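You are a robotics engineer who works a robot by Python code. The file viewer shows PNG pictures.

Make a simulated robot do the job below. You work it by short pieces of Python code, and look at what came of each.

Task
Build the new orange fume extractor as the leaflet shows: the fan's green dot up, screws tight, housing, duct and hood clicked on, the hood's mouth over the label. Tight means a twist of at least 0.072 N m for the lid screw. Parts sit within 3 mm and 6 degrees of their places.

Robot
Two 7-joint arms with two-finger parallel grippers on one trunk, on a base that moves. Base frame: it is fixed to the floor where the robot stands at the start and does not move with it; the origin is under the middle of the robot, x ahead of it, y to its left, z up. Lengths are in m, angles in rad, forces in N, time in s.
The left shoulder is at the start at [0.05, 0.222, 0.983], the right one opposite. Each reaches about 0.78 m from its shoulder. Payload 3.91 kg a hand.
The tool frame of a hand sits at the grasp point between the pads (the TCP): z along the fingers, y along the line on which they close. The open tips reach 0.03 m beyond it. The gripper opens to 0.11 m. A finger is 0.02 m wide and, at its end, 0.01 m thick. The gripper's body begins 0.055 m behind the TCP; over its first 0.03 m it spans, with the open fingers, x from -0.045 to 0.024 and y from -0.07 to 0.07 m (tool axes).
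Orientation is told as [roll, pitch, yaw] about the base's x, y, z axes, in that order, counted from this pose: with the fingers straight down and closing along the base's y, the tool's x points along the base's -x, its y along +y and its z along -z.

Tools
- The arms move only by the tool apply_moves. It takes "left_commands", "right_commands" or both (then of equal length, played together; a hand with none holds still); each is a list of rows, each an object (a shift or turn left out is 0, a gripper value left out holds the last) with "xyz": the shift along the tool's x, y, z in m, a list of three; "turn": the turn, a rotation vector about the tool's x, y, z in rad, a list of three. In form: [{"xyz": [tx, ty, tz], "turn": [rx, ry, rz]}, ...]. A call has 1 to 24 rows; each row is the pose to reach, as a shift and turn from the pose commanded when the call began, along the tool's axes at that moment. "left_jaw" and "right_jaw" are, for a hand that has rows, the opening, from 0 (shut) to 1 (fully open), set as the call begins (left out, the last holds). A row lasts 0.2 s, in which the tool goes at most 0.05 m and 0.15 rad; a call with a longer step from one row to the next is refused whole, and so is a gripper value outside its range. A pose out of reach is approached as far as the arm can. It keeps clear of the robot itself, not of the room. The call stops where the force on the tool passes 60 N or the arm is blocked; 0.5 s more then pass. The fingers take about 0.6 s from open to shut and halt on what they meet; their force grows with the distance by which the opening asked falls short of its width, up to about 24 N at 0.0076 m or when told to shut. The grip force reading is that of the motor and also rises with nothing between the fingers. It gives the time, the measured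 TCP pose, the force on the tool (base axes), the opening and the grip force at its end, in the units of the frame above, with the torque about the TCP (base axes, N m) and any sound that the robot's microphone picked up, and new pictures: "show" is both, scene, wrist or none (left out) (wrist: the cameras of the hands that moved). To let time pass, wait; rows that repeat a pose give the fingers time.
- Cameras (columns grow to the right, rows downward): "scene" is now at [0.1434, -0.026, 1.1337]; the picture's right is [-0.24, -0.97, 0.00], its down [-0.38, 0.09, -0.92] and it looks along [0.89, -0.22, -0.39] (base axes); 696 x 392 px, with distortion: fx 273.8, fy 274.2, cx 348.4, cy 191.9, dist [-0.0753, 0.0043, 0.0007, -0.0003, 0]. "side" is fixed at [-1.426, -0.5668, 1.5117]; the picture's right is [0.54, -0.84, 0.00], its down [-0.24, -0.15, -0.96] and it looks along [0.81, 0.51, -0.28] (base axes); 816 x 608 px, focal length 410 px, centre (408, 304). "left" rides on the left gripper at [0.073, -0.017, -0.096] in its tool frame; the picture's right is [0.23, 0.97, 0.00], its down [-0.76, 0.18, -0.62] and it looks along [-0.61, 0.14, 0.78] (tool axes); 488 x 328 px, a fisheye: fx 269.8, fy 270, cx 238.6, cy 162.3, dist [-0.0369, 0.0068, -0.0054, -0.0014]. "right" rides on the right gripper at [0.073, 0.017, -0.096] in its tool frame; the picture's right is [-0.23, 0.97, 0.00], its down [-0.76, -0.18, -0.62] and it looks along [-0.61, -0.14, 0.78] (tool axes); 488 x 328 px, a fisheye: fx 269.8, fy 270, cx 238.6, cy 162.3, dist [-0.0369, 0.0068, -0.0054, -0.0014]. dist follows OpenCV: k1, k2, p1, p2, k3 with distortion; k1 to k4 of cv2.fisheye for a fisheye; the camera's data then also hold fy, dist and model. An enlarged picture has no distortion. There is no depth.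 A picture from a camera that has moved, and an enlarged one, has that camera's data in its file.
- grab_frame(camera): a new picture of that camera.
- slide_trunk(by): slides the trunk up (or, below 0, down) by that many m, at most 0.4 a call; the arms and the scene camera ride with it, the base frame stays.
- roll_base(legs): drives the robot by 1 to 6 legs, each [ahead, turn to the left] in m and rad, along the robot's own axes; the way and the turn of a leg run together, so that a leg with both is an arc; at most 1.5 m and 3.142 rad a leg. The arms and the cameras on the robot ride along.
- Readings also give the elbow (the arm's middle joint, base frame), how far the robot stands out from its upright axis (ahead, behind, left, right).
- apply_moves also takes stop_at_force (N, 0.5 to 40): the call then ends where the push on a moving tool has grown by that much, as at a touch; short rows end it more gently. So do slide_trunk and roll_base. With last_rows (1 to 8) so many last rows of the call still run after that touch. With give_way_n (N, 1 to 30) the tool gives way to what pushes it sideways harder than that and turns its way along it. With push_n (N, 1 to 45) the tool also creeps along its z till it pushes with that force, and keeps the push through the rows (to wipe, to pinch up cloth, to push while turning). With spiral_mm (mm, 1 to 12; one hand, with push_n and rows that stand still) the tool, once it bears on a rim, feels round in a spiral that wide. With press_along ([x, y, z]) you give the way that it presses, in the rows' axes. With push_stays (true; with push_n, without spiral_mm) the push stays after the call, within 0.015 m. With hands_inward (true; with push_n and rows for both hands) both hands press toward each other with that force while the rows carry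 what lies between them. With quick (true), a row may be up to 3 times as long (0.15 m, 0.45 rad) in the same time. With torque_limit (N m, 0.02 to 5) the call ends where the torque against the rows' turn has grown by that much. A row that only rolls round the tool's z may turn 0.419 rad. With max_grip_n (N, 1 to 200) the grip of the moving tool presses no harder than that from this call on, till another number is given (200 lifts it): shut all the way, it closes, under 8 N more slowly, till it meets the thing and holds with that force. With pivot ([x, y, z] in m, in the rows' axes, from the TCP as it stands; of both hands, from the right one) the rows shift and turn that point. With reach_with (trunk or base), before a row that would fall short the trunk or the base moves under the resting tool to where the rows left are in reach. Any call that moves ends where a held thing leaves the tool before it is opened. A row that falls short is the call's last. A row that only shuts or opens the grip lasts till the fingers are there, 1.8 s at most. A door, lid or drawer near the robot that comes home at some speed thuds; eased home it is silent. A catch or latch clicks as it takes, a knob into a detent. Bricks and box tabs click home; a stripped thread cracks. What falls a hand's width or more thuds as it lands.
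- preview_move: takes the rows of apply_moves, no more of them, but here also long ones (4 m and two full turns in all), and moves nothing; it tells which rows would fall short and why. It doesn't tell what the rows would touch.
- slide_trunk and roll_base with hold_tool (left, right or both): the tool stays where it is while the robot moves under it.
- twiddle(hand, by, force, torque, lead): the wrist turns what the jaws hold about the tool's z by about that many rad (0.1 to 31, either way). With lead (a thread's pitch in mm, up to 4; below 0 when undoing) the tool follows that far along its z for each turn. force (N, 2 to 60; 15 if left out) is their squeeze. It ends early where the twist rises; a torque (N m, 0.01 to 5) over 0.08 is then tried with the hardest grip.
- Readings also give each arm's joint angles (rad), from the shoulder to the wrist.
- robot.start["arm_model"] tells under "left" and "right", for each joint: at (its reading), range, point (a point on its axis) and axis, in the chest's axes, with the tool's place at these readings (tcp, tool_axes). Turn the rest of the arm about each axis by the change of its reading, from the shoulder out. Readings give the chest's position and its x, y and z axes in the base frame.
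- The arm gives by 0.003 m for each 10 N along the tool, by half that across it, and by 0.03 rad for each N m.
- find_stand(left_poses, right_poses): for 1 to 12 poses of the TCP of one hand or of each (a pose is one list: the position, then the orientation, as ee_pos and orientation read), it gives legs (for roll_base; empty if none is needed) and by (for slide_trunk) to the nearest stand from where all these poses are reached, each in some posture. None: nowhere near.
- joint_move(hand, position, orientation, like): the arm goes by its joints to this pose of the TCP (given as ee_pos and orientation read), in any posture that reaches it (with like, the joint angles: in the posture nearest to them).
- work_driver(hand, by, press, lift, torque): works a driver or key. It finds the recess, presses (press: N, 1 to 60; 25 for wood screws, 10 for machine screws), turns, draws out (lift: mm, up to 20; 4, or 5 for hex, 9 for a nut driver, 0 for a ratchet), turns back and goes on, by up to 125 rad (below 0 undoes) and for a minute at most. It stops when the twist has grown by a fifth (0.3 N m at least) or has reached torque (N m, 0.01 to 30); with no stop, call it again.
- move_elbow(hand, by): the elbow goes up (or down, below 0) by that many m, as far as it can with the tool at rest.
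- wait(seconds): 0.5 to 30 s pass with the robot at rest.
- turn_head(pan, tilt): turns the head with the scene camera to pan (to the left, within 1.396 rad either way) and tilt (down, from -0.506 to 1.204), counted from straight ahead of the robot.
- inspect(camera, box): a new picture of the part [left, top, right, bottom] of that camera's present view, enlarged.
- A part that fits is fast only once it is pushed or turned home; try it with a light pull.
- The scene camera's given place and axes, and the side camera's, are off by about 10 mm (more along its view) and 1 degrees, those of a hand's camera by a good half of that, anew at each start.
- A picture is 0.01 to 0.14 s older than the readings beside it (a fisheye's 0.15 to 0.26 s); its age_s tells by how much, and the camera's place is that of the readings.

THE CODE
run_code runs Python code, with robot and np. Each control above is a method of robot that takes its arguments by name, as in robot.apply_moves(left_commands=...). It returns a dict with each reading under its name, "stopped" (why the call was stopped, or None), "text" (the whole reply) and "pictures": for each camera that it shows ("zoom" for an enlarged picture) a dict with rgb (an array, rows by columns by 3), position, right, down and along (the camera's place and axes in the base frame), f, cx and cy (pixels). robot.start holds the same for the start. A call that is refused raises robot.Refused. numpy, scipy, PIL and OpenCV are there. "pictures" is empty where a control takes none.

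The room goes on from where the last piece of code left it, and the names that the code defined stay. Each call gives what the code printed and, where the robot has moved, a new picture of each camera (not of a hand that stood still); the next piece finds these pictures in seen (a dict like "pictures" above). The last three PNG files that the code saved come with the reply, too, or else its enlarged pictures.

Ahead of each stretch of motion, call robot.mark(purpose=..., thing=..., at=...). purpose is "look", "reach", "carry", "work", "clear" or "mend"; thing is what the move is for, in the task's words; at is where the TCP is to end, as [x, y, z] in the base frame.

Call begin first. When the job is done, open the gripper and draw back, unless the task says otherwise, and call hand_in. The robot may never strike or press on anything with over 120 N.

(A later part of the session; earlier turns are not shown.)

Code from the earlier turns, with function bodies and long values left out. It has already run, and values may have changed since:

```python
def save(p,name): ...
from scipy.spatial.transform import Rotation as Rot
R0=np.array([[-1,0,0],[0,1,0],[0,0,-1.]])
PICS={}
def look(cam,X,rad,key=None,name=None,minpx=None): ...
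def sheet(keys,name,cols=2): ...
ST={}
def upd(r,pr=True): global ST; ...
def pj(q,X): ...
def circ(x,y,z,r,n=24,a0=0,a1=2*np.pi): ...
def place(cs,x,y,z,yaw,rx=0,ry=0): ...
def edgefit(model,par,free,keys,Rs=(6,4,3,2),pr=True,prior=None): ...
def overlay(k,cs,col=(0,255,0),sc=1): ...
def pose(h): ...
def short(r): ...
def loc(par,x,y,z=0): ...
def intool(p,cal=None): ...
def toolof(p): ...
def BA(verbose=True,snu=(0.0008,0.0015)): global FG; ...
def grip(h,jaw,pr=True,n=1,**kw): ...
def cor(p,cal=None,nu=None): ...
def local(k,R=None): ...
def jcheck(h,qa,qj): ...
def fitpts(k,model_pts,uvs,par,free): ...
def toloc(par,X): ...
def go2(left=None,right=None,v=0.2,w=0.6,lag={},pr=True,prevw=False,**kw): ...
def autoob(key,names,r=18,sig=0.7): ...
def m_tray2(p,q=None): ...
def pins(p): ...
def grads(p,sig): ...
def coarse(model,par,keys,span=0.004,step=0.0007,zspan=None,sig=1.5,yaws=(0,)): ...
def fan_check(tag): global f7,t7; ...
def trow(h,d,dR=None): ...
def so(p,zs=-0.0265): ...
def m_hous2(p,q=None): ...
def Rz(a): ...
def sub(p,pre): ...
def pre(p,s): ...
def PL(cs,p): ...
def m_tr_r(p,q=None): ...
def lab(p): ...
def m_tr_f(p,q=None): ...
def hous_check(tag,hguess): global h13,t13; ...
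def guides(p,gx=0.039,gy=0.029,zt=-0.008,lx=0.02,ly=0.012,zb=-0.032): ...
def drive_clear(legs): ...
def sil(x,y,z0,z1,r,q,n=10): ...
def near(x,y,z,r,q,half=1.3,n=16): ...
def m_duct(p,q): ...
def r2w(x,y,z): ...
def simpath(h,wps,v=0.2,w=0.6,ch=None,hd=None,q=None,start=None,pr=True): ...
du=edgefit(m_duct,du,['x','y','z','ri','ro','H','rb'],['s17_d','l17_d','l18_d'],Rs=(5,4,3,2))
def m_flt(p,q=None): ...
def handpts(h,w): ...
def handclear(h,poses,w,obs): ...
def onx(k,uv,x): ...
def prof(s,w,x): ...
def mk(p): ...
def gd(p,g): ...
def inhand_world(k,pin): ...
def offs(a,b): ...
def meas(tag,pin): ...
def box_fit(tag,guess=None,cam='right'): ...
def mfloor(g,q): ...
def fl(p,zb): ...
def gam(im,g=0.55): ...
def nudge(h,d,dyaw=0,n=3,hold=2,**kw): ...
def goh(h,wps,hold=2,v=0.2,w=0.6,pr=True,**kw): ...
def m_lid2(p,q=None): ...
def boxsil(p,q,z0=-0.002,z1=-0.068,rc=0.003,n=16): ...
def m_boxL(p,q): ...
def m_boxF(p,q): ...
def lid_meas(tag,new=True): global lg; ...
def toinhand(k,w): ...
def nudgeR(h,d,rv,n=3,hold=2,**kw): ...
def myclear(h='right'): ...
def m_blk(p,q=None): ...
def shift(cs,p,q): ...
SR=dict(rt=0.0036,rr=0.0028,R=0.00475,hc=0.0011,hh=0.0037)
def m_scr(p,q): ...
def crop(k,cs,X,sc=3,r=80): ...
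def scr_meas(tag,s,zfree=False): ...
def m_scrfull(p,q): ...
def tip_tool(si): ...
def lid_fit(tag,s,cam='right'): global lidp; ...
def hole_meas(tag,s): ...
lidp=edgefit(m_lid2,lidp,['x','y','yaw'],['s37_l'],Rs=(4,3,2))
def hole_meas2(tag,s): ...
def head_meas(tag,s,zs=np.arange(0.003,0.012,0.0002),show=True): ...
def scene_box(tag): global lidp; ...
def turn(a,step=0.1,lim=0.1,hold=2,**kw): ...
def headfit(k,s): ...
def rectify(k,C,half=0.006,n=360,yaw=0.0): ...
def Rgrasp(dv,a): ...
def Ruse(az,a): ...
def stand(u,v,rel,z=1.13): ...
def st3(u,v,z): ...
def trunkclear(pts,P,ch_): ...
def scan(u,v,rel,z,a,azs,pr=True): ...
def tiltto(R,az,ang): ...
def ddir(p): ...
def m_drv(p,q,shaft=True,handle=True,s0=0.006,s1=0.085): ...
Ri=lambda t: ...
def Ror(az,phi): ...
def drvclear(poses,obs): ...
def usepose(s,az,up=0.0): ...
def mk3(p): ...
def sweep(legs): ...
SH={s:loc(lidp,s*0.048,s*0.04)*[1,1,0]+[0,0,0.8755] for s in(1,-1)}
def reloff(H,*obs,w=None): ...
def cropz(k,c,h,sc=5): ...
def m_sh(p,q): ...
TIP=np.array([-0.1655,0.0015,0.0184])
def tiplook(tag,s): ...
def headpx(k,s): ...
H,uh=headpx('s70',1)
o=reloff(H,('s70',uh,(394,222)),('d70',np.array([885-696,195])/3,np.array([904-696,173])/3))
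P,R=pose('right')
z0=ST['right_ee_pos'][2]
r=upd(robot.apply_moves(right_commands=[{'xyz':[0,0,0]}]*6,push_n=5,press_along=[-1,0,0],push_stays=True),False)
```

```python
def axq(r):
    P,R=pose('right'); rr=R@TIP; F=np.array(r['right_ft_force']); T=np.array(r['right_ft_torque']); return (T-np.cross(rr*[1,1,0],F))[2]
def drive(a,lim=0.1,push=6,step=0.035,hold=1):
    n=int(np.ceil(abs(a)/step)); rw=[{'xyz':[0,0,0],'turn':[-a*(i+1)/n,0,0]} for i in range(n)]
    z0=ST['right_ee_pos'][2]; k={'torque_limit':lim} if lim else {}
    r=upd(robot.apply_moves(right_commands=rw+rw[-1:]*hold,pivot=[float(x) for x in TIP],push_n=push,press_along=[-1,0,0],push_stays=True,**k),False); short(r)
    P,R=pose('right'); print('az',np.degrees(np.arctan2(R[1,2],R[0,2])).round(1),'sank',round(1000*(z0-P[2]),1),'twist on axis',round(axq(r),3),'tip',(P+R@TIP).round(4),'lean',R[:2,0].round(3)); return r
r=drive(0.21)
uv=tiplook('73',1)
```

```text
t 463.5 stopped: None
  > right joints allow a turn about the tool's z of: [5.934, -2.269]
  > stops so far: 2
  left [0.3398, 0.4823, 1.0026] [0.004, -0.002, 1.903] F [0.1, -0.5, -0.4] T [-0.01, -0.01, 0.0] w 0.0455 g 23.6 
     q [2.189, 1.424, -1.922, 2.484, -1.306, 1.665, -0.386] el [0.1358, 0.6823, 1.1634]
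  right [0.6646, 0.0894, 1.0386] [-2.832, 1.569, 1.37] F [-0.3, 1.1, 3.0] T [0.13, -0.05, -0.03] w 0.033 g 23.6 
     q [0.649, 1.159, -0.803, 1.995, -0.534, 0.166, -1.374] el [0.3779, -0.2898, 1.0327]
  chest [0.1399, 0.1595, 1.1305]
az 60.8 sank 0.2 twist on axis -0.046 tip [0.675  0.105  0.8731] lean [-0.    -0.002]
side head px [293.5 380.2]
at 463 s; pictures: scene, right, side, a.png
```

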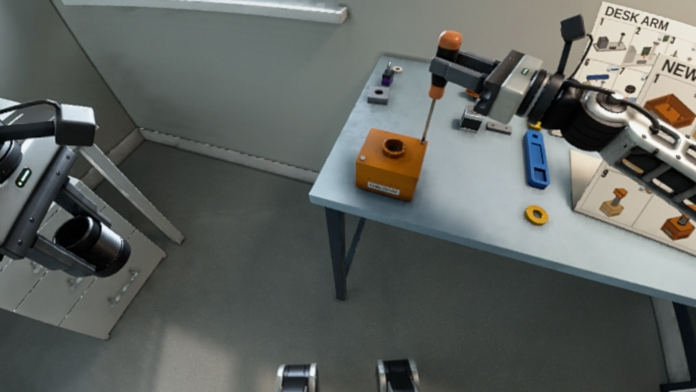

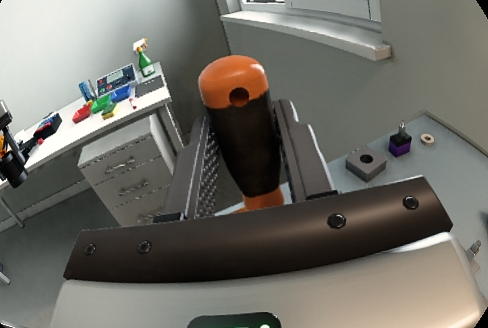

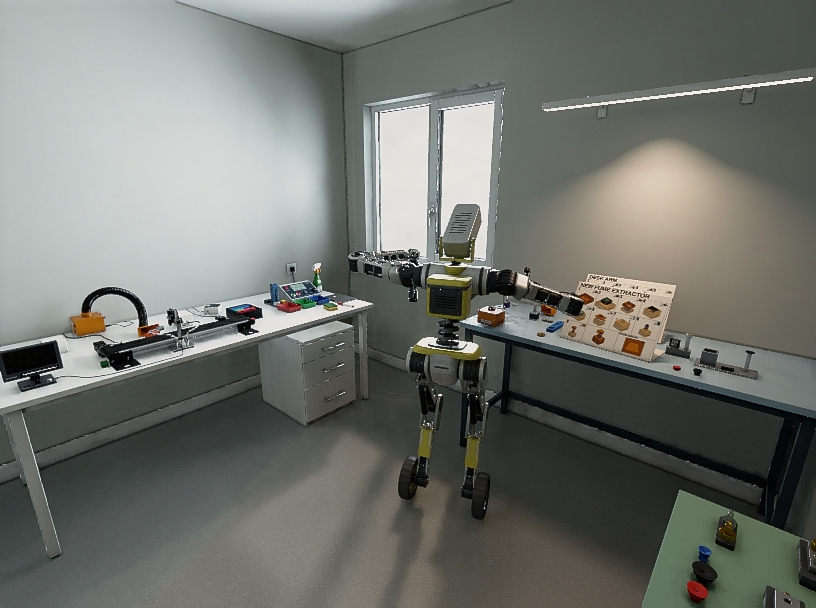

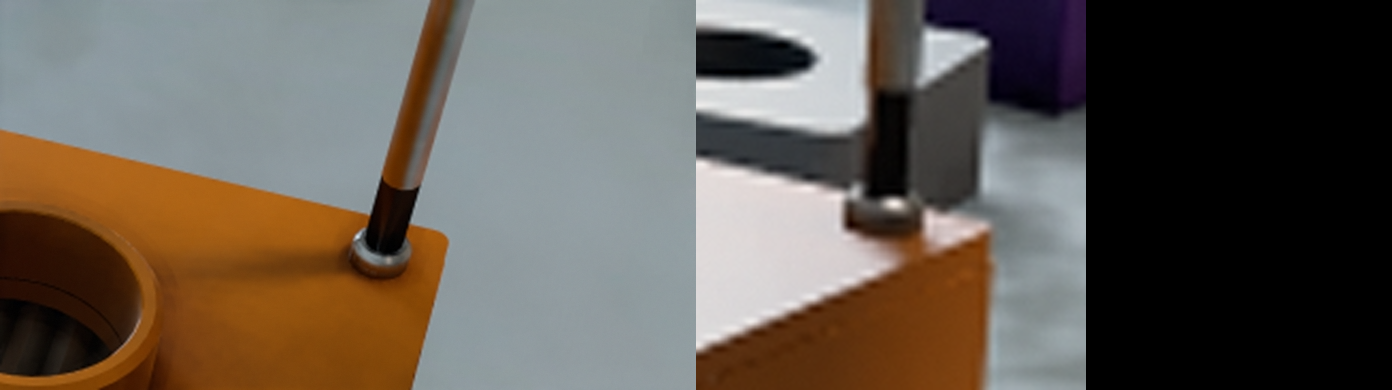

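```python
r=drive(0.28,push=7)
uv=tiplook('74',1); P,R=pose('right'); look('right',P+0.019*R[:,2],0.06,'r74_drv'); sheet(['r69_drv','r74_drv'],'c.png'); scene_box('s74w')
```

```text
t 465.4 stopped: stopped in row 8 (right hand): the torque grew by the amount asked; the commanded pose is now the measured one
  > right joints allow a turn about the tool's z of: [6.283, -2.269]
  > stops so far: 2
  > stopped in row 8 (right hand): the torque grew by the amount asked; the commanded pose is now the measured one
  left [0.3399, 0.4822, 1.0027] [0.007, 0.0, 1.903] F [-1.1, 0.7, -0.9] T [-0.02, 0.02, -0.01] w 0.0455 g 23.8 
     q [2.189, 1.424, -1.922, 2.484, -1.306, 1.665, -0.386] el [0.1358, 0.6823, 1.1634]
  right [0.6607, 0.0914, 1.038] [3.016, 1.563, 0.726] F [0.0, 0.5, 0.2] T [0.0, -0.07, -0.01] w 0.033 g 23.8 
     q [0.794, 1.21, -1.035, 2.142, -0.513, -0.22, -1.379] el [0.3802, -0.297, 1.0546]
  chest [0.14, 0.1594, 1.1305]
az 48.8 sank 0.6 twist on axis -0.017 tip [0.6749 0.1051 0.8726] lean [-0.006 -0.005]
side head px [293.5 380.2]
box by head camera [0.6444, 0.1591, -1.7531]
at 465 s; pictures: scene, right, side, a.png, c.png, b.png
```

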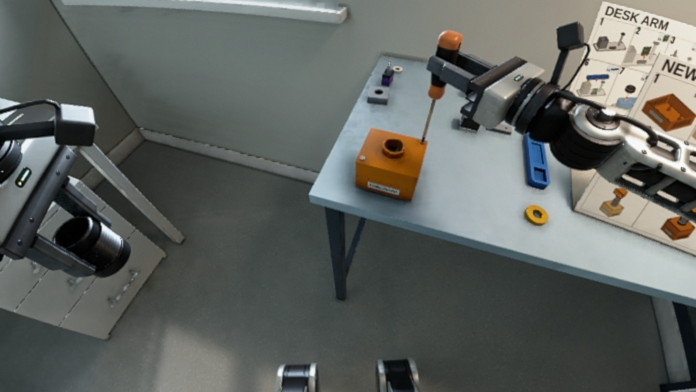

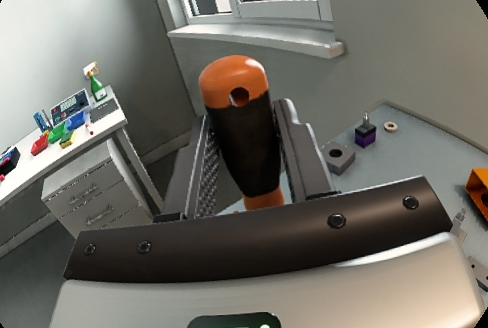

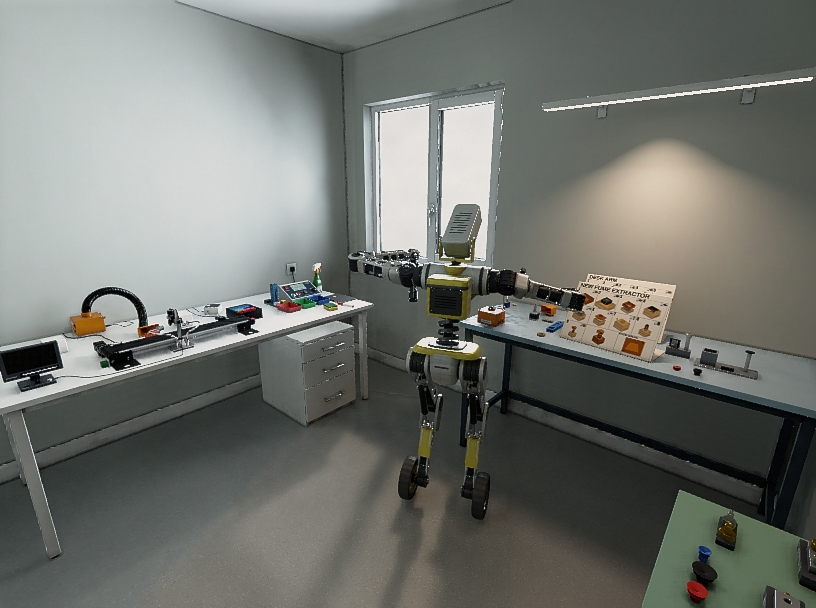

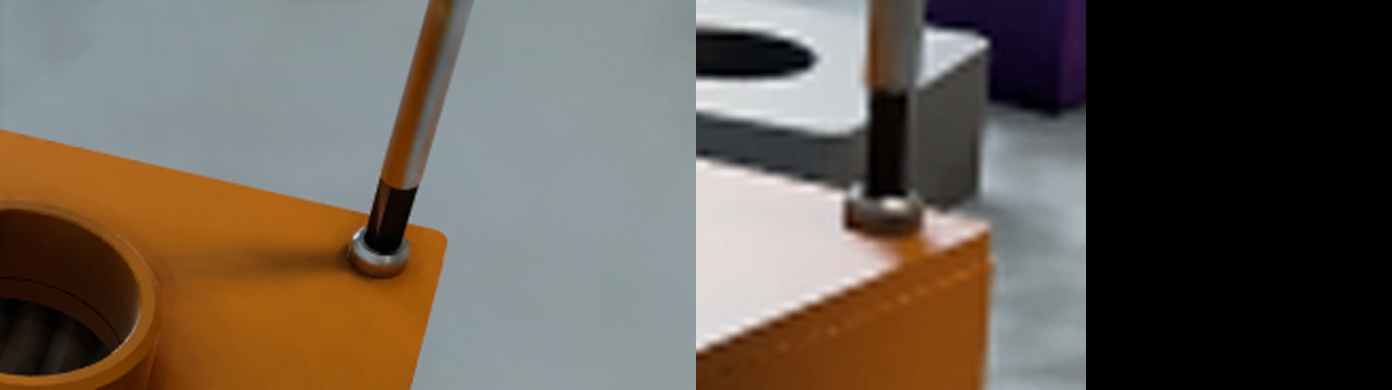

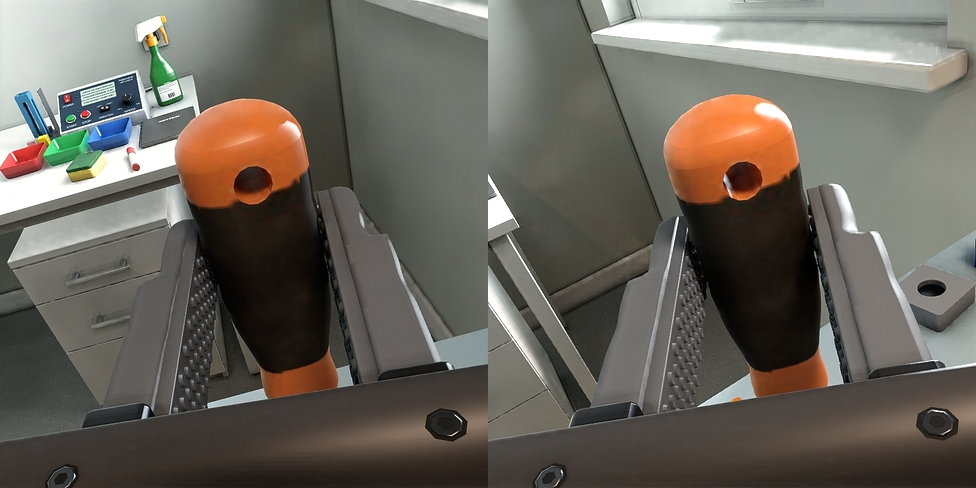

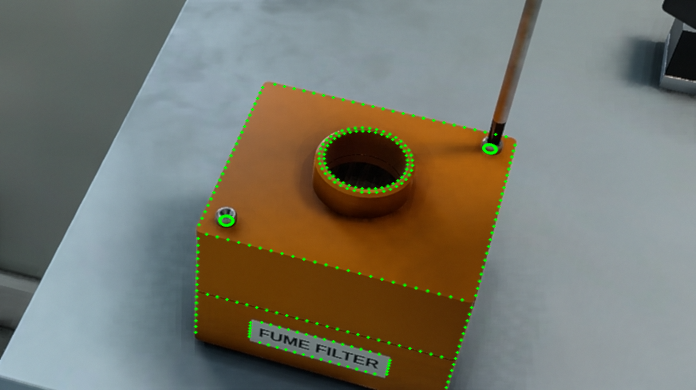

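```python
def axq2(r):
    P,R=pose('right'); rr=R@TIP; F=np.array(r['right_ft_force']); T=np.array(r['right_ft_torque'])
    Fy=(rr[1]*F[2]-T[0])/rr[2]; Fx=(T[1]+rr[0]*F[2])/rr[2]
    return T[2]-(rr[0]*Fy-rr[1]*Fx),Fx,Fy
def boxyaw(tag):
    look('scene',loc(lidp,0,0,-0.015),0.085,tag); b=dict(lidp,z=0.868)
    mb=lambda p,q:boxsil(p,q)+lab(dict(p,z=p['z']-0.035))+m_lid2(dict(lidp,x=p['x'],y=p['y'],yaw=p['yaw'],z=0.8711))
    b=coarse(mb,b,[tag],span=0.004,step=0.0005,zspan=0.00001,yaws=np.arange(-0.09,0.031,0.015)); b=edgefit(mb,b,['x','y','yaw'],[tag],Rs=(4,3,2,2),pr=False)
    lidp.update(x=b['x'],y=b['y'],yaw=b['yaw']); return np.round([b['x'],b['y'],b['yaw']],4),overlay(tag,lambda q:mb(b,q))
def steps(n,a,push=7):
    out=[]
    for i in range(n):
        r=upd(robot.apply_moves(right_commands=[{'xyz':[0,0,0],'turn':[-a,0,0]}],pivot=[float(x) for x in TIP],push_n=push,press_along=[-1,0,0],push_stays=True),False)
        P,R=pose('right'); out.append([r['time'],np.degrees(np.arctan2(R[1,2],R[0,2])),r['right_ft_torque'][2],*axq2(r),r['right_ft_force'][2],P[2]]); print(np.round(out[-1],3),r['stopped'] or '',r.get('heard',''))
        if r['stopped'] or 'heard' in r or (len(out)>1 and (out[-1][3]+out[-2][3])/2>0.125): break
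    return np.array(out)
b0,_=boxyaw('b0'); print(b0)
S=steps(5,0.02)
b1,im=boxyaw('b1'); print(b1); save(im,'b.png'); uv=tiplook('75',1)
```

```text
[ 0.6443  0.1591 -1.7524]
[465.9    47.763  -0.01   -0.01   -0.162  -0.129   3.1     1.038]  
[466.6    47.075   0.17    0.179  -0.764  -1.215   5.6     1.038]  
[467.2    45.699   0.19    0.19   -1.128  -0.893   6.6     1.039]  
[ 0.6443  0.159  -1.7539]
side head px [293.5 380.2]
at 467 s; pictures: scene, right, side, b.png, a.png
```

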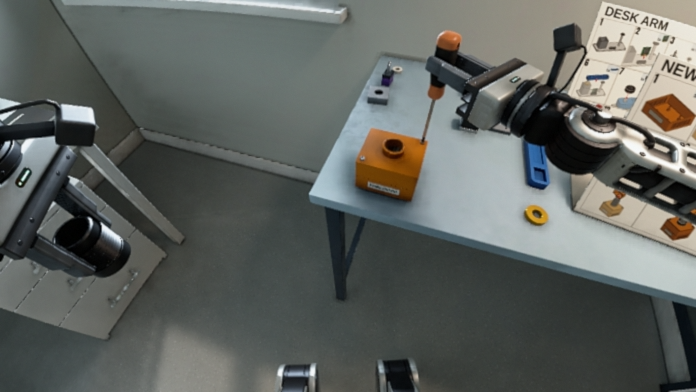

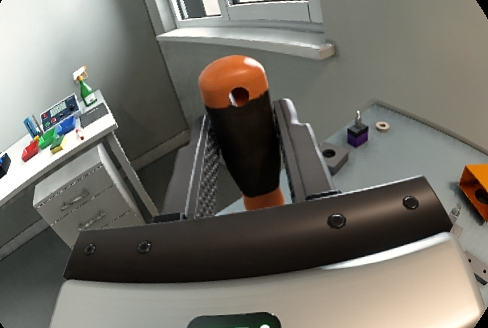

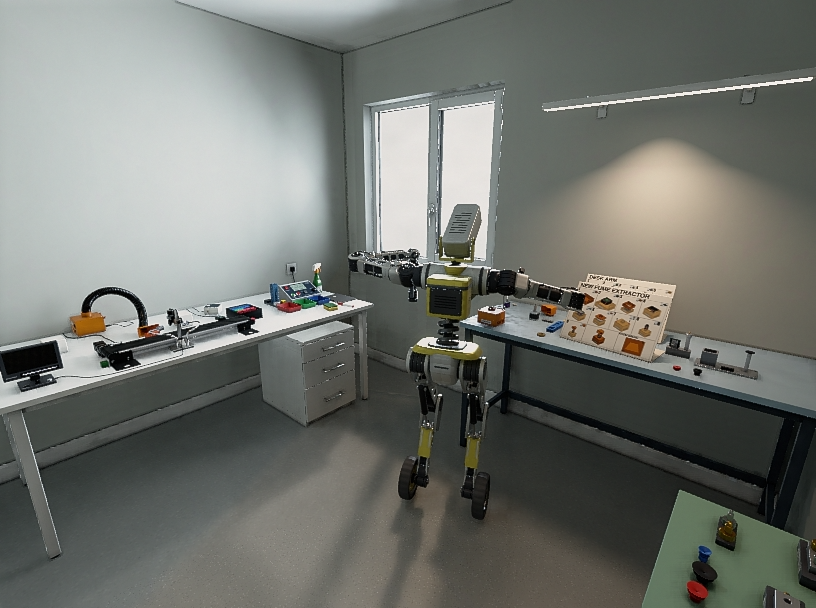

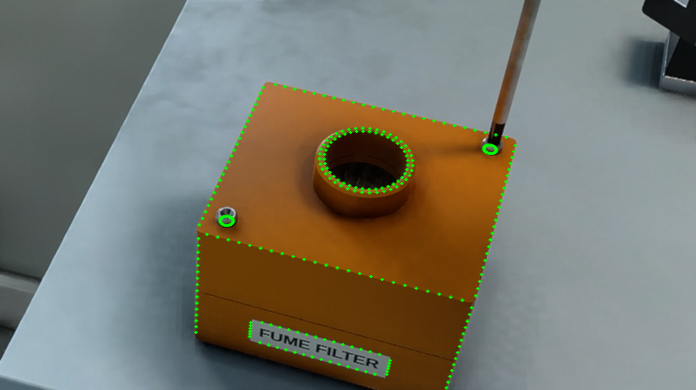

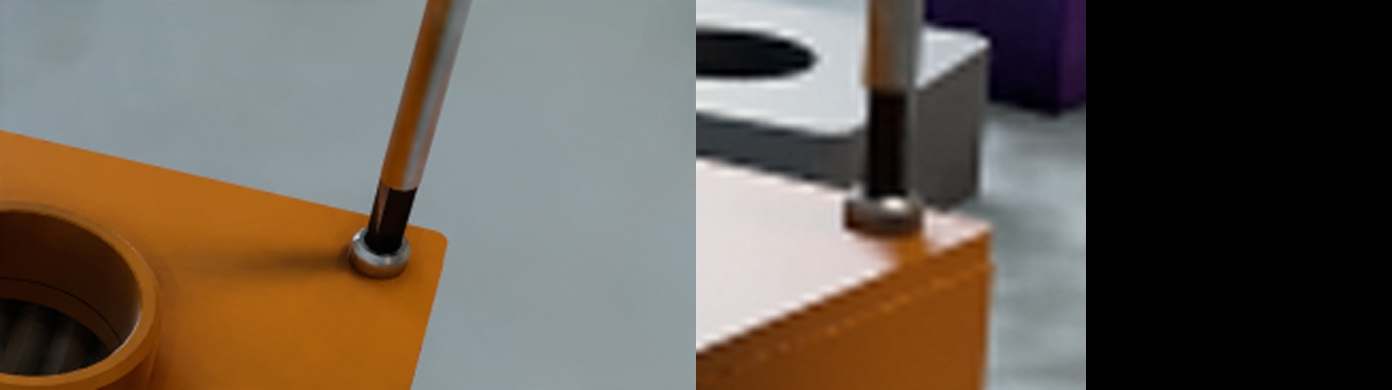

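```python
P,R=pose('right'); tipnow=P+R@TIP; print(tipnow,SH[1],loc(lidp,0.048,0.04))
OFF=(tipnow-loc(lidp,0.048,0.04))*[1,1,0]; print(OFF)
SH={s:loc(lidp,s*0.048,s*0.04)*[1,1,0]+[0,0,0.8755] for s in(1,-1)}
def tp(X,az): R=Ruse(np.radians(az),0); return np.array(X)-R@TIP,R
robot.mark(purpose='carry',thing='screwdriver',at=list(tp(SH[-1],70)[0]))
rw=[{'xyz':[0.001,0,0],'turn':[0.008,0,0]},{'xyz':[0.005,0,0],'turn':[0.012,0,0]},{'xyz':[0.012,0,0],'turn':[0.015,0,0]}]
r=upd(robot.apply_moves(right_commands=rw,pivot=[float(x) for x in TIP]),False); short(r)
look('scene',SH[1],0.012,'s76_1','c.png')
T2=SH[-1]+OFF
wps=[tp(SH[1]+[-0.004,0.007,0.03],49),tp((SH[1]+SH[-1])/2+[0,0,0.036],58),tp(T2+[0.003,-0.005,0.026],68),tp(T2+[0,0,0.006],70)]
q=simpath('right',wps,v=0.1,w=0.3); print(q.round(2))
r=goh('right',wps,v=0.1,w=0.3,hold=2)
uv=tiplook('76',-1)
```

```text
[0.674  0.1055 0.8734] [0.675  0.1047 0.8755] [0.6749 0.1045 0.8711]
[-0.0009  0.001   0.    ]
t 468.3 stopped: None
  > right joints allow a turn about the tool's z of: [6.283, -2.443]
  > stops so far: 2
  left [0.3402, 0.4824, 1.0027] [0.005, -0.002, 1.902] F [-0.1, 0.1, -0.9] T [0.01, 0.01, -0.04] w 0.0455 g 23.4 
     q [2.189, 1.424, -1.922, 2.484, -1.306, 1.665, -0.386] el [0.1358, 0.6823, 1.1634]
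  right [0.66, 0.094, 1.0466] [2.912, 1.564, 0.581] F [0.1, -0.7, -1.4] T [0.0, -0.01, -0.02] w 0.033 g 23.8 
     q [0.88, 1.215, -1.11, 2.18, -0.414, -0.311, -1.45] el [0.3855, -0.2947, 1.0619]
  chest [0.1402, 0.1595, 1.1305]
[[ 0.    -0.076 -0.63   1.072  0.263 -1.496]
 [ 0.    -0.073 -0.629  1.079  0.265 -1.528]
 [ 0.    -0.067 -0.624  1.08   0.267 -1.55 ]
 [ 0.    -0.058 -0.614  1.08   0.27  -1.576]
 [ 0.    -0.049 -0.604  1.079  0.27  -1.592]
 [ 0.    -0.04  -0.592  1.076  0.268 -1.604]
 [ 0.    -0.034 -0.583  1.072  0.265 -1.611]
 [ 0.    -0.033 -0.579  1.065  0.261 -1.618]
 [ 0.    -0.035 -0.577  1.052  0.255 -1.636]]
[ 1.08  1.   -1.3   2.11 -0.23 -0.05 -1.64]
t 470.6 stopped: None
  > right joints allow a turn about the tool's z of: [6.283, -2.618]
  > stops so far: 2
  left [0.3401, 0.4823, 1.0026] [0.009, -0.004, 1.902] F [-0.4, 0.2, -0.2] T [0.03, -0.04, -0.01] w 0.0455 g 23.6 
     q [2.189, 1.424, -1.922, 2.484, -1.306, 1.665, -0.386] el [0.1358, 0.6823, 1.1634]
  right [0.605, 0.1981, 1.0483] [0.842, 1.566, -1.083] F [0.2, -0.4, 0.0] T [-0.02, 0.01, 0.01] w 0.033 g 23.6 
     q [1.087, 1.005, -1.309, 2.112, -0.237, -0.056, -1.632] el [0.4345, -0.2495, 1.0553]
  chest [0.1402, 0.1595, 1.1306]
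side head px [295.3 382.1]
at 471 s; pictures: scene, right, side, c.png, a.png
```

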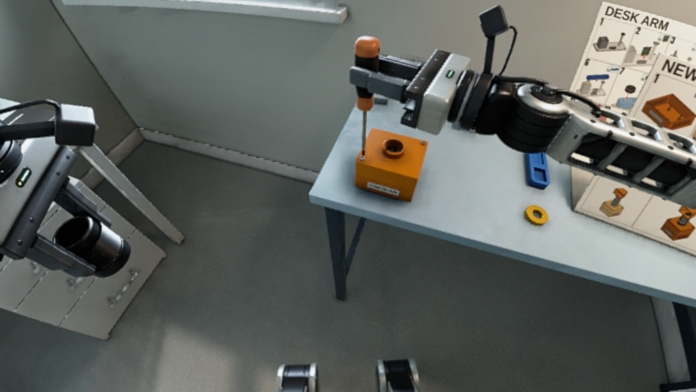

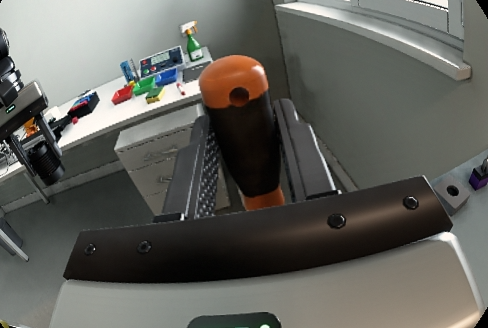

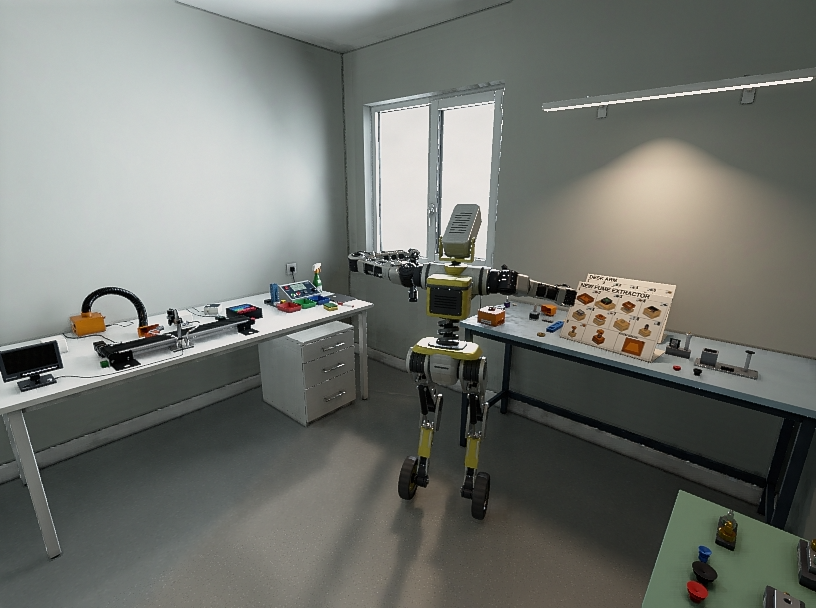

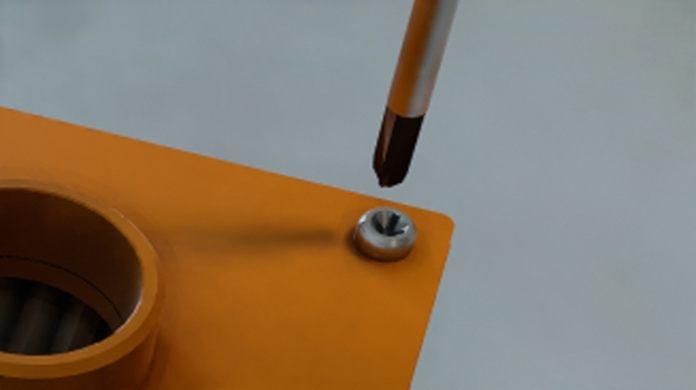

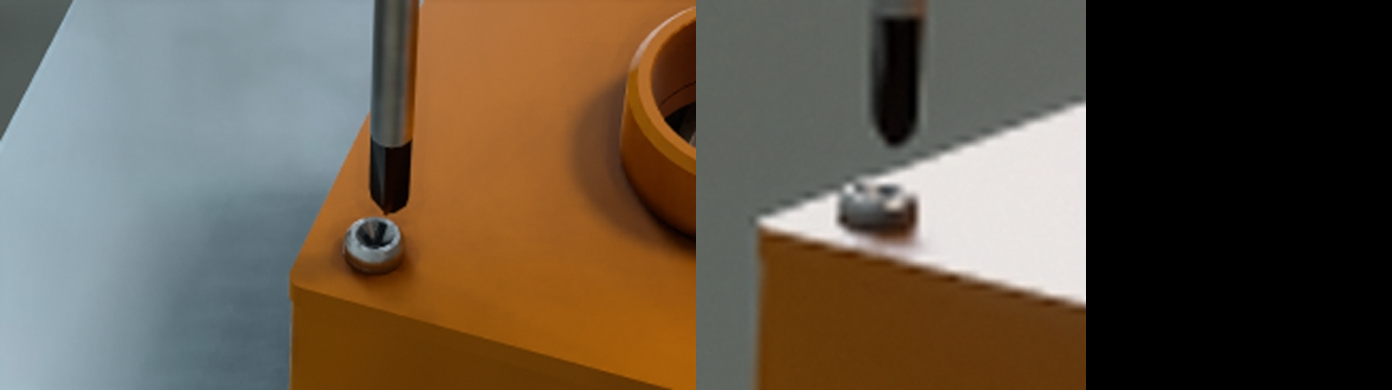

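```python
H,uh=headpx('s76',-1); print(H,uh)
o=reloff(H,('s76',uh,(389,211)),('d76',np.array([879-696,192])/3,np.array([895-696,146])/3))
ims=[]
for k,s in(('s69z',1),('s70',1),('s76_1',1),('s76',-1)):
    C,_=headpx(k,s); ims.append(rectify(k,C))
sheet(ims,'a.png',4)
```

```text
[0.6138 0.2136 0.8755] [374.9056 234.4604]
tip - head [-0.82 -1.94  6.01] res [-0.    0.    0.01 -0.  ]
at 471 s; pictures: a.png
```

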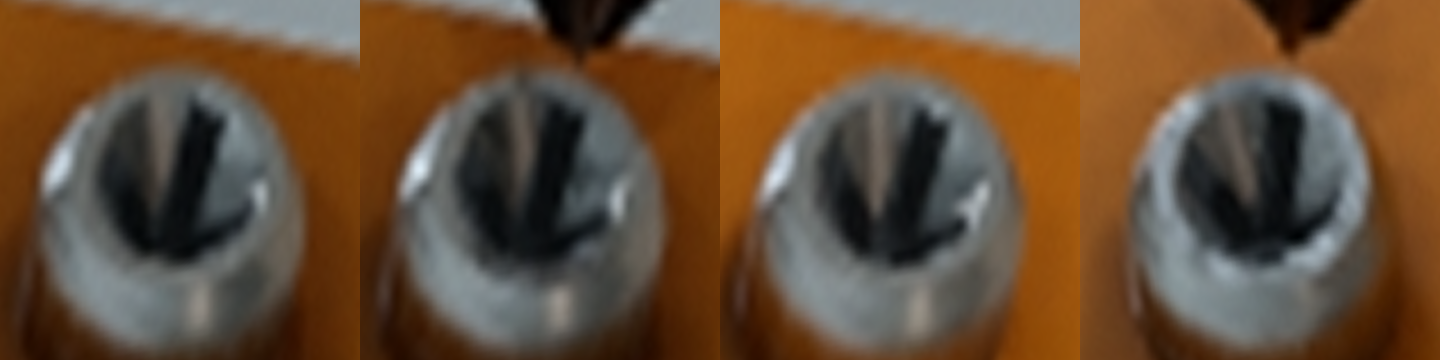

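```python
robot.mark(purpose='work',thing='second lid screw',at=list(tp(SH[-1]-[0,0,0.003],70)[0]))
r=nudge('right',[0.0008,0.0018,-0.0048],n=3,hold=2)
uv=tiplook('77',-1); print(r['right_ee_pos'],r['right_mean force'])
```

```text
side head px [295.3 382.1]
[0.6065, 0.1992, 1.0421] [-0.3, 0.06, -0.76]
at 472 s; pictures: scene, right, side, a.png
```

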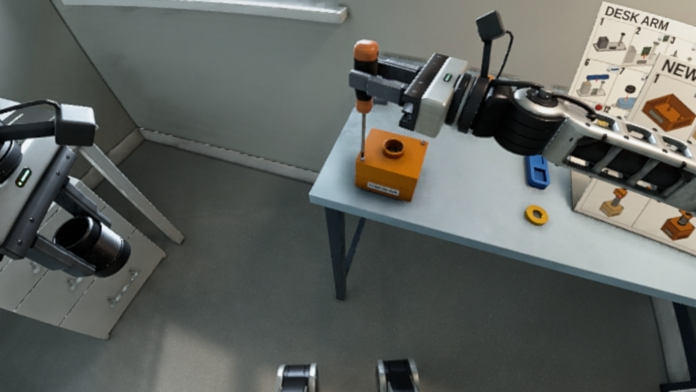

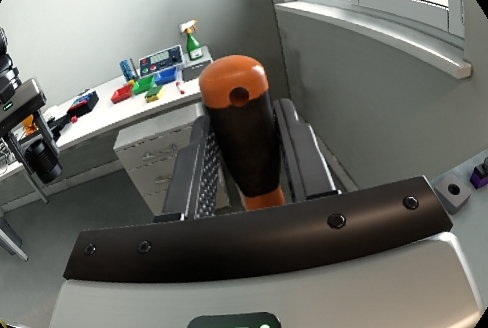

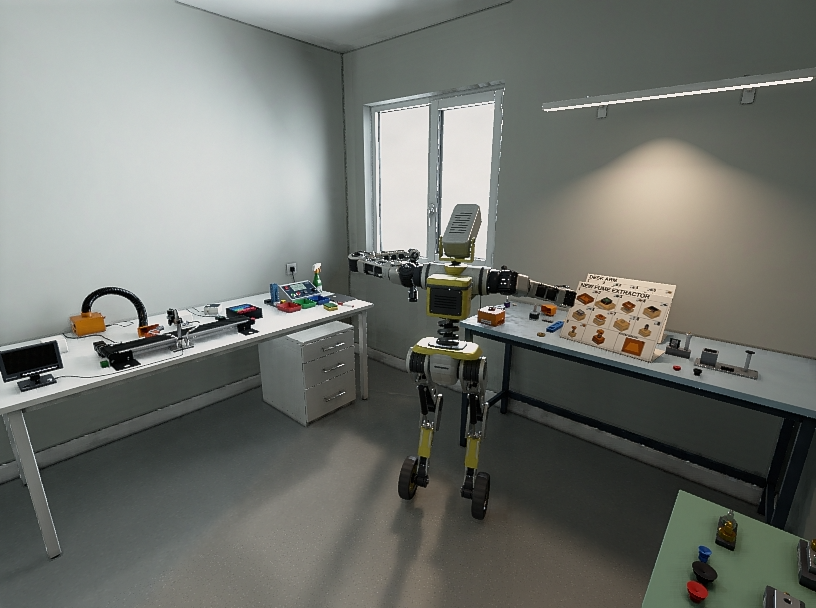

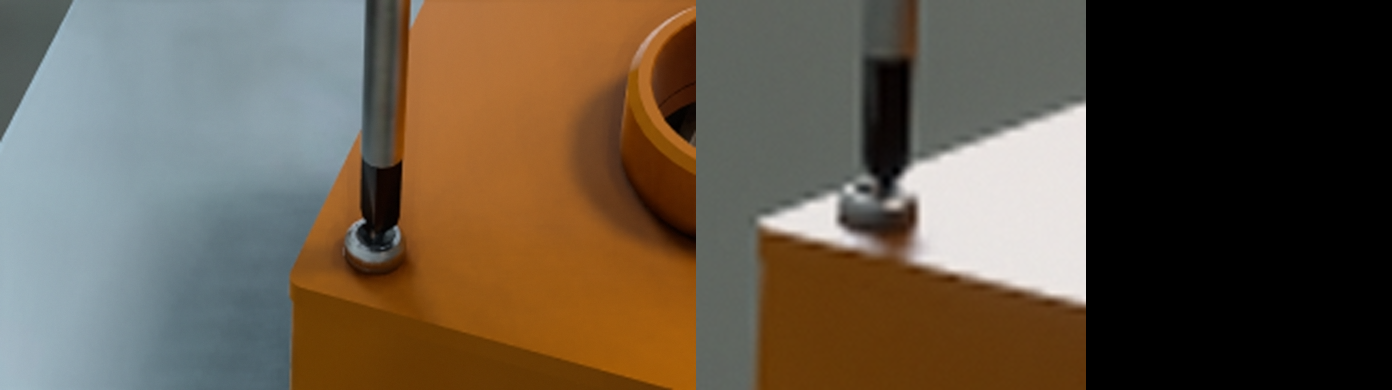

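```python
z0=ST['right_ee_pos'][2]
r=upd(robot.apply_moves(right_commands=[{'xyz':[0,0,0.0004]}]*6,push_n=6,press_along=[-1,0,0],push_stays=True),False); print(r['right_mean force'],z0-r['right_ee_pos'][2],r['stopped'])
uv=tiplook('78',-1); d78=cropz('d78',uv,65,3)
r=drive(0.44,push=7,step=0.02,hold=0)
uv=tiplook('79',-1); sheet([d78,cropz('d79',uv,65,3)],'b.png')
```

```text
[-0.58, -0.47, 4.68] 0.0020000000000000018 None
side head px [295.3 382.1]
t 476.8 stopped: stopped in row 16 (right hand): the torque grew by the amount asked; the commanded pose is now the measured one
  > right joints allow a turn about the tool's z of: [4.538, -2.269]
  > stops so far: 2
  > stopped in row 16 (right hand): the torque grew by the amount asked; the commanded pose is now the measured one
  left [0.34, 0.4823, 1.0026] [0.007, -0.002, 1.903] F [-0.2, -0.1, -0.9] T [-0.01, 0.0, 0.01] w 0.0455 g 23.4 
     q [2.189, 1.424, -1.922, 2.484, -1.306, 1.665, -0.386] el [0.1358, 0.6823, 1.1634]
  right [0.6019, 0.2021, 1.0386] [2.528, 1.568, 0.32] F [-1.0, -0.3, -1.2] T [0.02, -0.01, 0.03] w 0.033 g 23.7 
     q [0.981, 0.93, -1.285, 2.255, -0.291, -0.538, -1.688] el [0.4401, -0.236, 1.0301]
  chest [0.1402, 0.1595, 1.1304]
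az 53.5 sank 1.5 twist on axis 0.02 tip [0.6145 0.2161 0.8731] lean [-0.003 -0.001]
side head px [295.3 382.1]
at 477 s; pictures: scene, right, side, a.png, b.png
```

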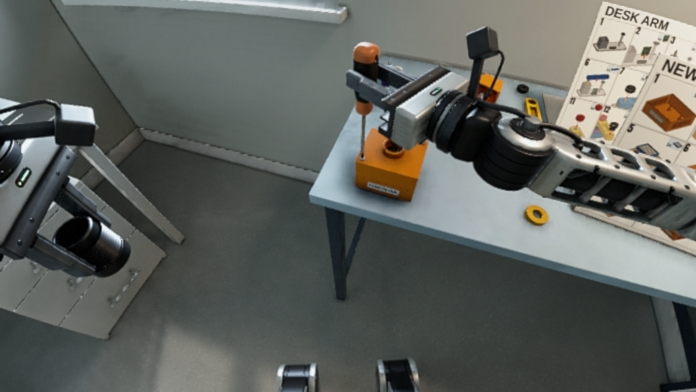

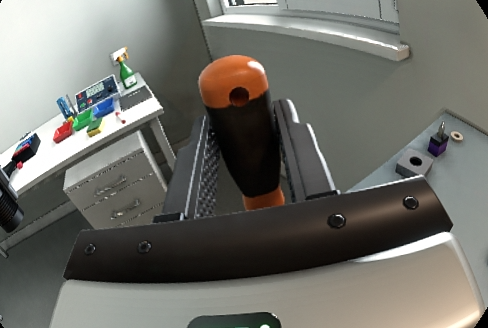

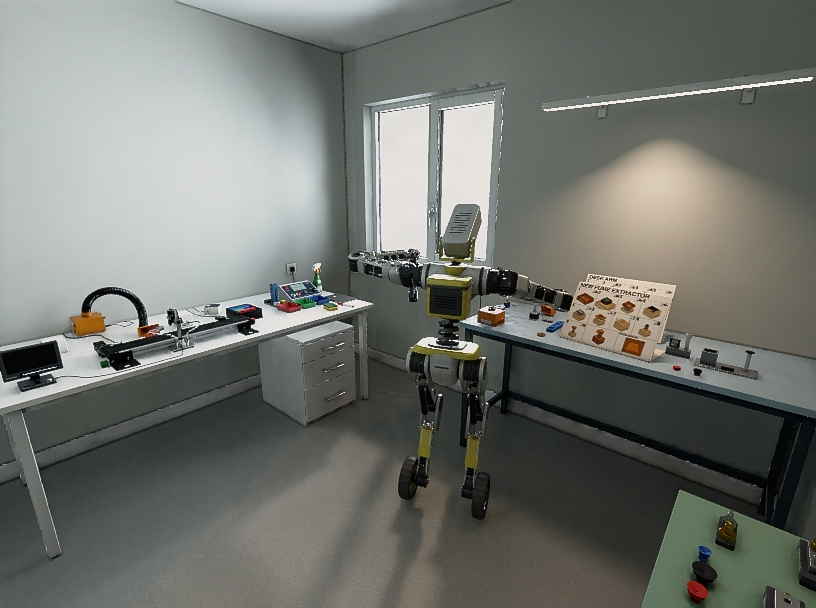

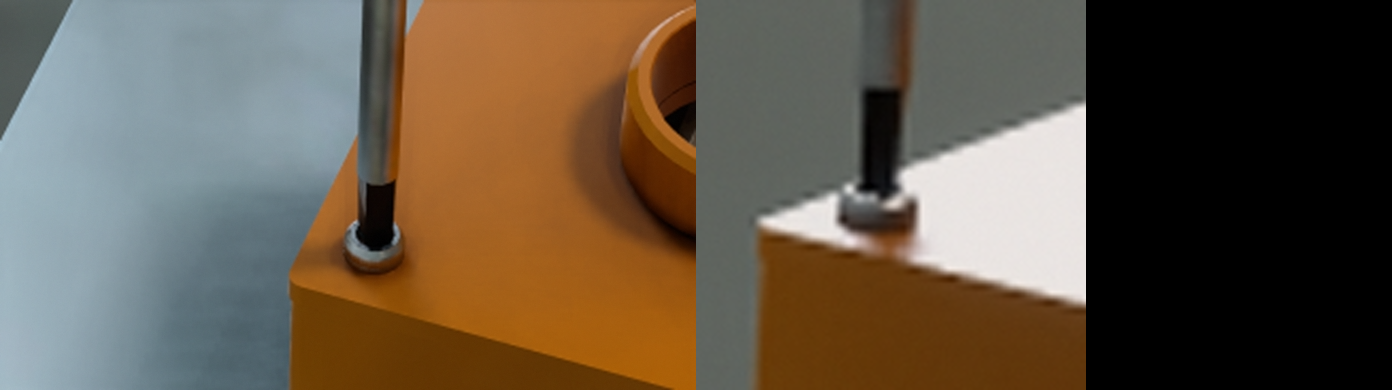

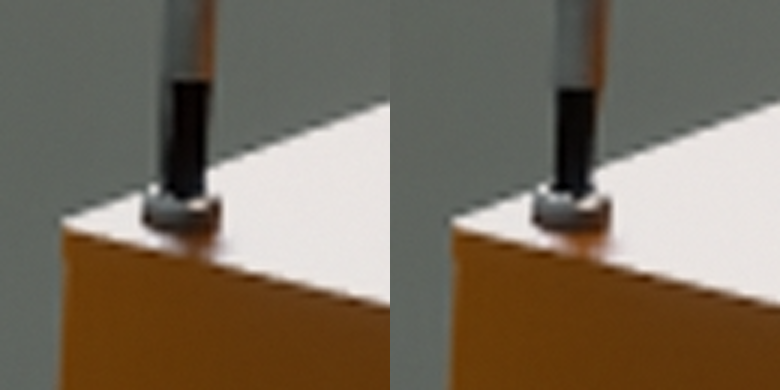

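```python
out=[]
for i in range(7):
    r=upd(robot.apply_moves(right_commands=[{'xyz':[0,0,0],'turn':[-0.009,0,0]}],pivot=[float(x) for x in TIP],push_n=7,press_along=[-1,0,0],push_stays=True),False)
    P,R=pose('right'); out.append([r['time'],np.degrees(np.arctan2(R[1,2],R[0,2])),r['right_ft_torque'][2],*axq2(r),r['right_ft_force'][2],P[2]]); print(np.round(out[-1],3),r['stopped'] or '',r.get('heard',''))
    if r['stopped'] or 'heard' in r or out[-1][3]>0.135 or (len(out)>1 and (out[-1][3]+out[-2][3])/2>0.11): break
uv=tiplook('80',-1)
```

```text
[477.3    52.976   0.03    0.029  -0.541  -0.503   4.5     1.039]  
[478.     52.747   0.05    0.056  -0.522  -0.951   6.2     1.039]  
[478.7    52.174   0.13    0.129  -0.707  -0.655   6.4     1.039]  
[479.4    51.83    0.14    0.144  -0.562  -0.867   6.8     1.039]  
side head px [295.3 382.1]
at 479 s; pictures: scene, right, side, a.png
```

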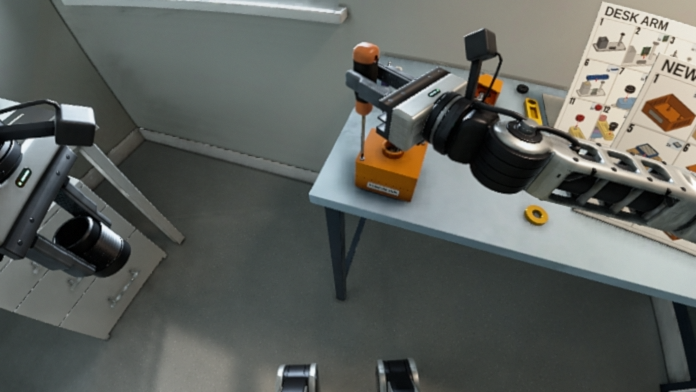

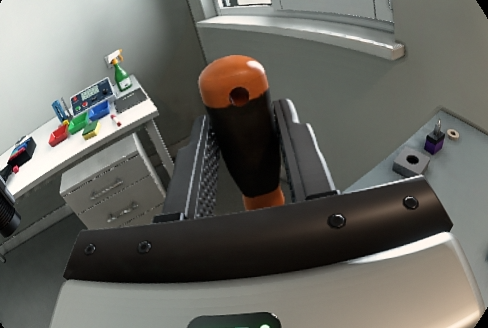

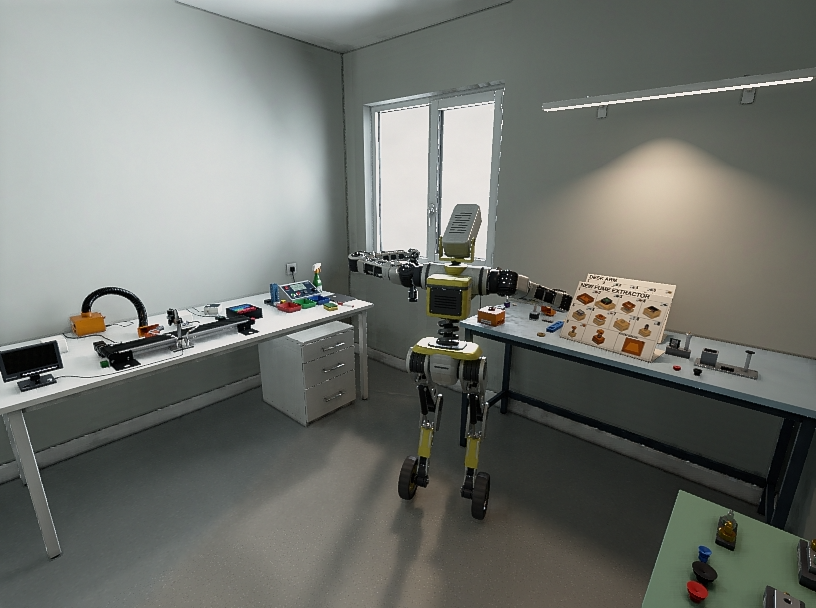

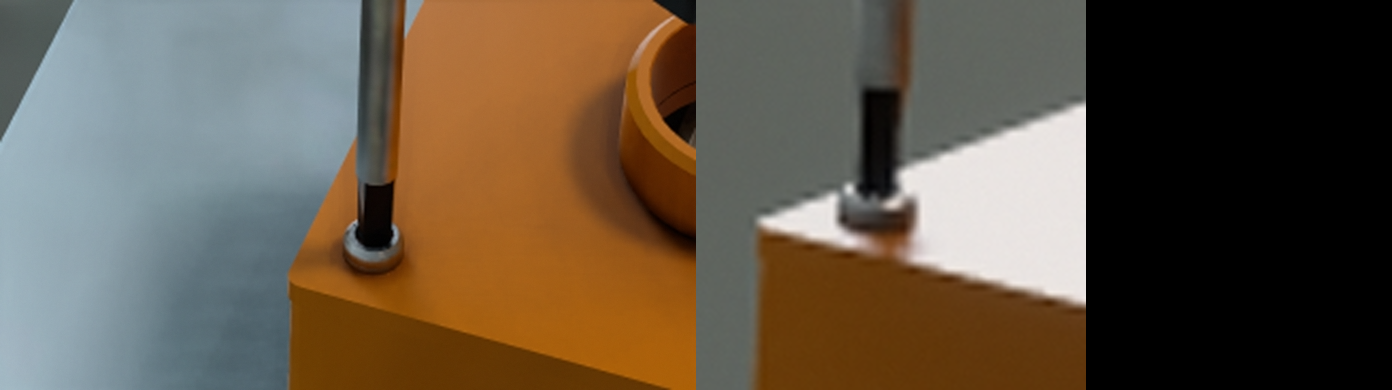

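```python
print(du); print(lidp); print(R0)
P,R=pose('left'); look('left',P+0.015*R[:,2],0.05,'l81_d')
g=lambda im:(255*(im/255.)**0.55).astype(np.uint8)
sheet([g(PICS['l19_d']['rgb']),g(PICS['l81_d']['rgb'])],'a.png')
```

```text
{'x': np.float64(0.5493733454580081), 'y': np.float64(-0.7245225969089888), 'z': np.float64(0.8608134918117764), 'yaw': 0, 'ri': np.float64(0.017415066974306705), 'ro': np.float64(0.019281840352244988), 'H': np.float64(0.062143704811936123), 'rb': np.float64(0.023650871141466072)}
{'x': np.float64(0.644344591888107), 'y': np.float64(0.15901036833171056), 'z': np.float64(0.8711), 'yaw': np.float64(-1.753890019342872), 'L': np.float64(0.11588821071396918), 'W': np.float64(0.09983099057820038), 'hx': np.float64(0.04796352092660207), 'hy': np.float64(0.03985355881533369), 'hr': np.float64(0.0027008809936035394), 'ch': 0.0142, 'ro': np.float64(0.019473039601082806), 'ri': np.float64(0.017455818345608626), 'rx': 0, 'ry': 0}
[[-1.  0.  0.]
 [ 0.  1.  0.]
 [ 0.  0. -1.]]
at 479 s; pictures: a.png
```

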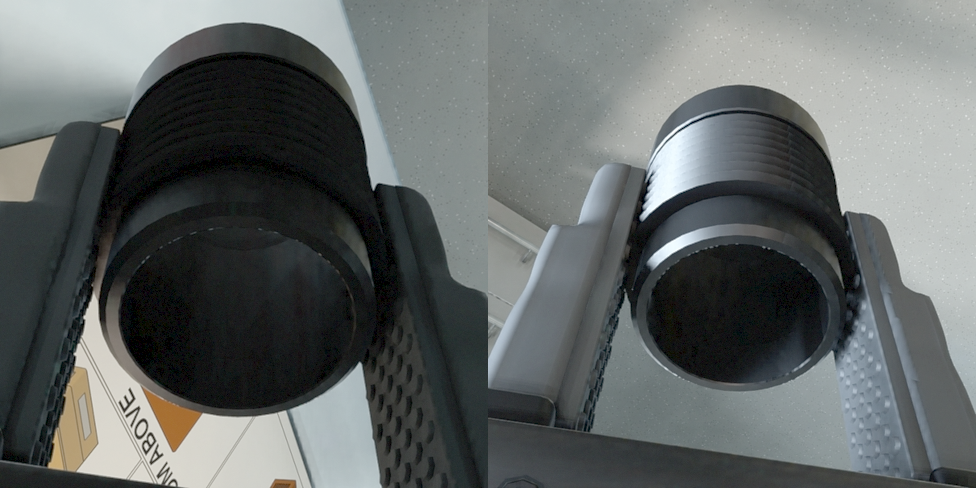

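```python
def m_duct2(p,q,top=True):
    c=Rot.from_euler('xyz',[p['rx'],p['ry'],0]).inv().apply(q['position']-[p['x'],p['y'],p['z']]); qq={'position':c}
    cs=[near(0,0,-p['H'],p['rb'],qq,1.2,24),near(0,0,-p['H']+p['hc'],p['rb'],qq,1.1,20)]+sil(0,0,-p['H']+0.001,-p['H']+p['hc']-0.001,p['rb'],qq,6)
    if top: cs+=[circ(0,0,0,p['ri'],40),near(0,0,0,p['ro'],qq,1.3,20),near(0,0,-0.0012,0.0205,qq,1.3,20)]
    return place(cs,p['x'],p['y'],p['z'],0,p['rx'],p['ry'])
def bright(k,gm=0.55): PICS[k]=dict(PICS[k],rgb=(255*(PICS[k]['rgb']/255.)**gm).astype(np.uint8)); PICS[k].pop('sm',None)
bright('l81_d'); look('scene',P+0.02*R[:,2],0.05,'s81_d'); bright('s81_d')
di=dict(du,x=0,y=0,z=0.008,rx=0,ry=0,hc=0.0125); Lk=local('l81_d')
di=coarse(m_duct2,di,[Lk],span=0.004,step=0.0005,zspan=0.003); di=edgefit(m_duct2,di,['x','y','z','rx','ry'],[Lk],Rs=(8,6,4,3)); di=edgefit(m_duct2,di,['x','y','z','rx','ry','hc'],[Lk],Rs=(5,3,2))
dw=inhand_world('l81_d',di); dw['rx'],dw['ry'],_=Rot.from_matrix(Rot.from_euler('xyz',[dw['rx'],dw['ry'],dw['yaw']]).as_matrix()@Rz(-dw['yaw'])).as_euler('xyz'); dw['yaw']=0
sheet([overlay(Lk,lambda q:m_duct2(di,q)),overlay('s81_d',lambda q:m_duct2(dw,q))],'a.png')
```

```text
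{'x': -0.0012, 'y': -0.0004, 'z': 0.0064, 'yaw': 0.0, 'ri': 0.0174, 'ro': 0.0193, 'H': 0.0621, 'rb': 0.0237, 'rx': 0.0008, 'ry': 0.0003, 'hc': 0.0125} n 126 med 0.7
{'x': -0.0012, 'y': -0.0003, 'z': 0.0064, 'yaw': 0.0, 'ri': 0.0174, 'ro': 0.0193, 'H': 0.0621, 'rb': 0.0237, 'rx': -0.0016, 'ry': 0.0005, 'hc': 0.0149} n 131 med 0.65
at 479 s; pictures: a.png
```

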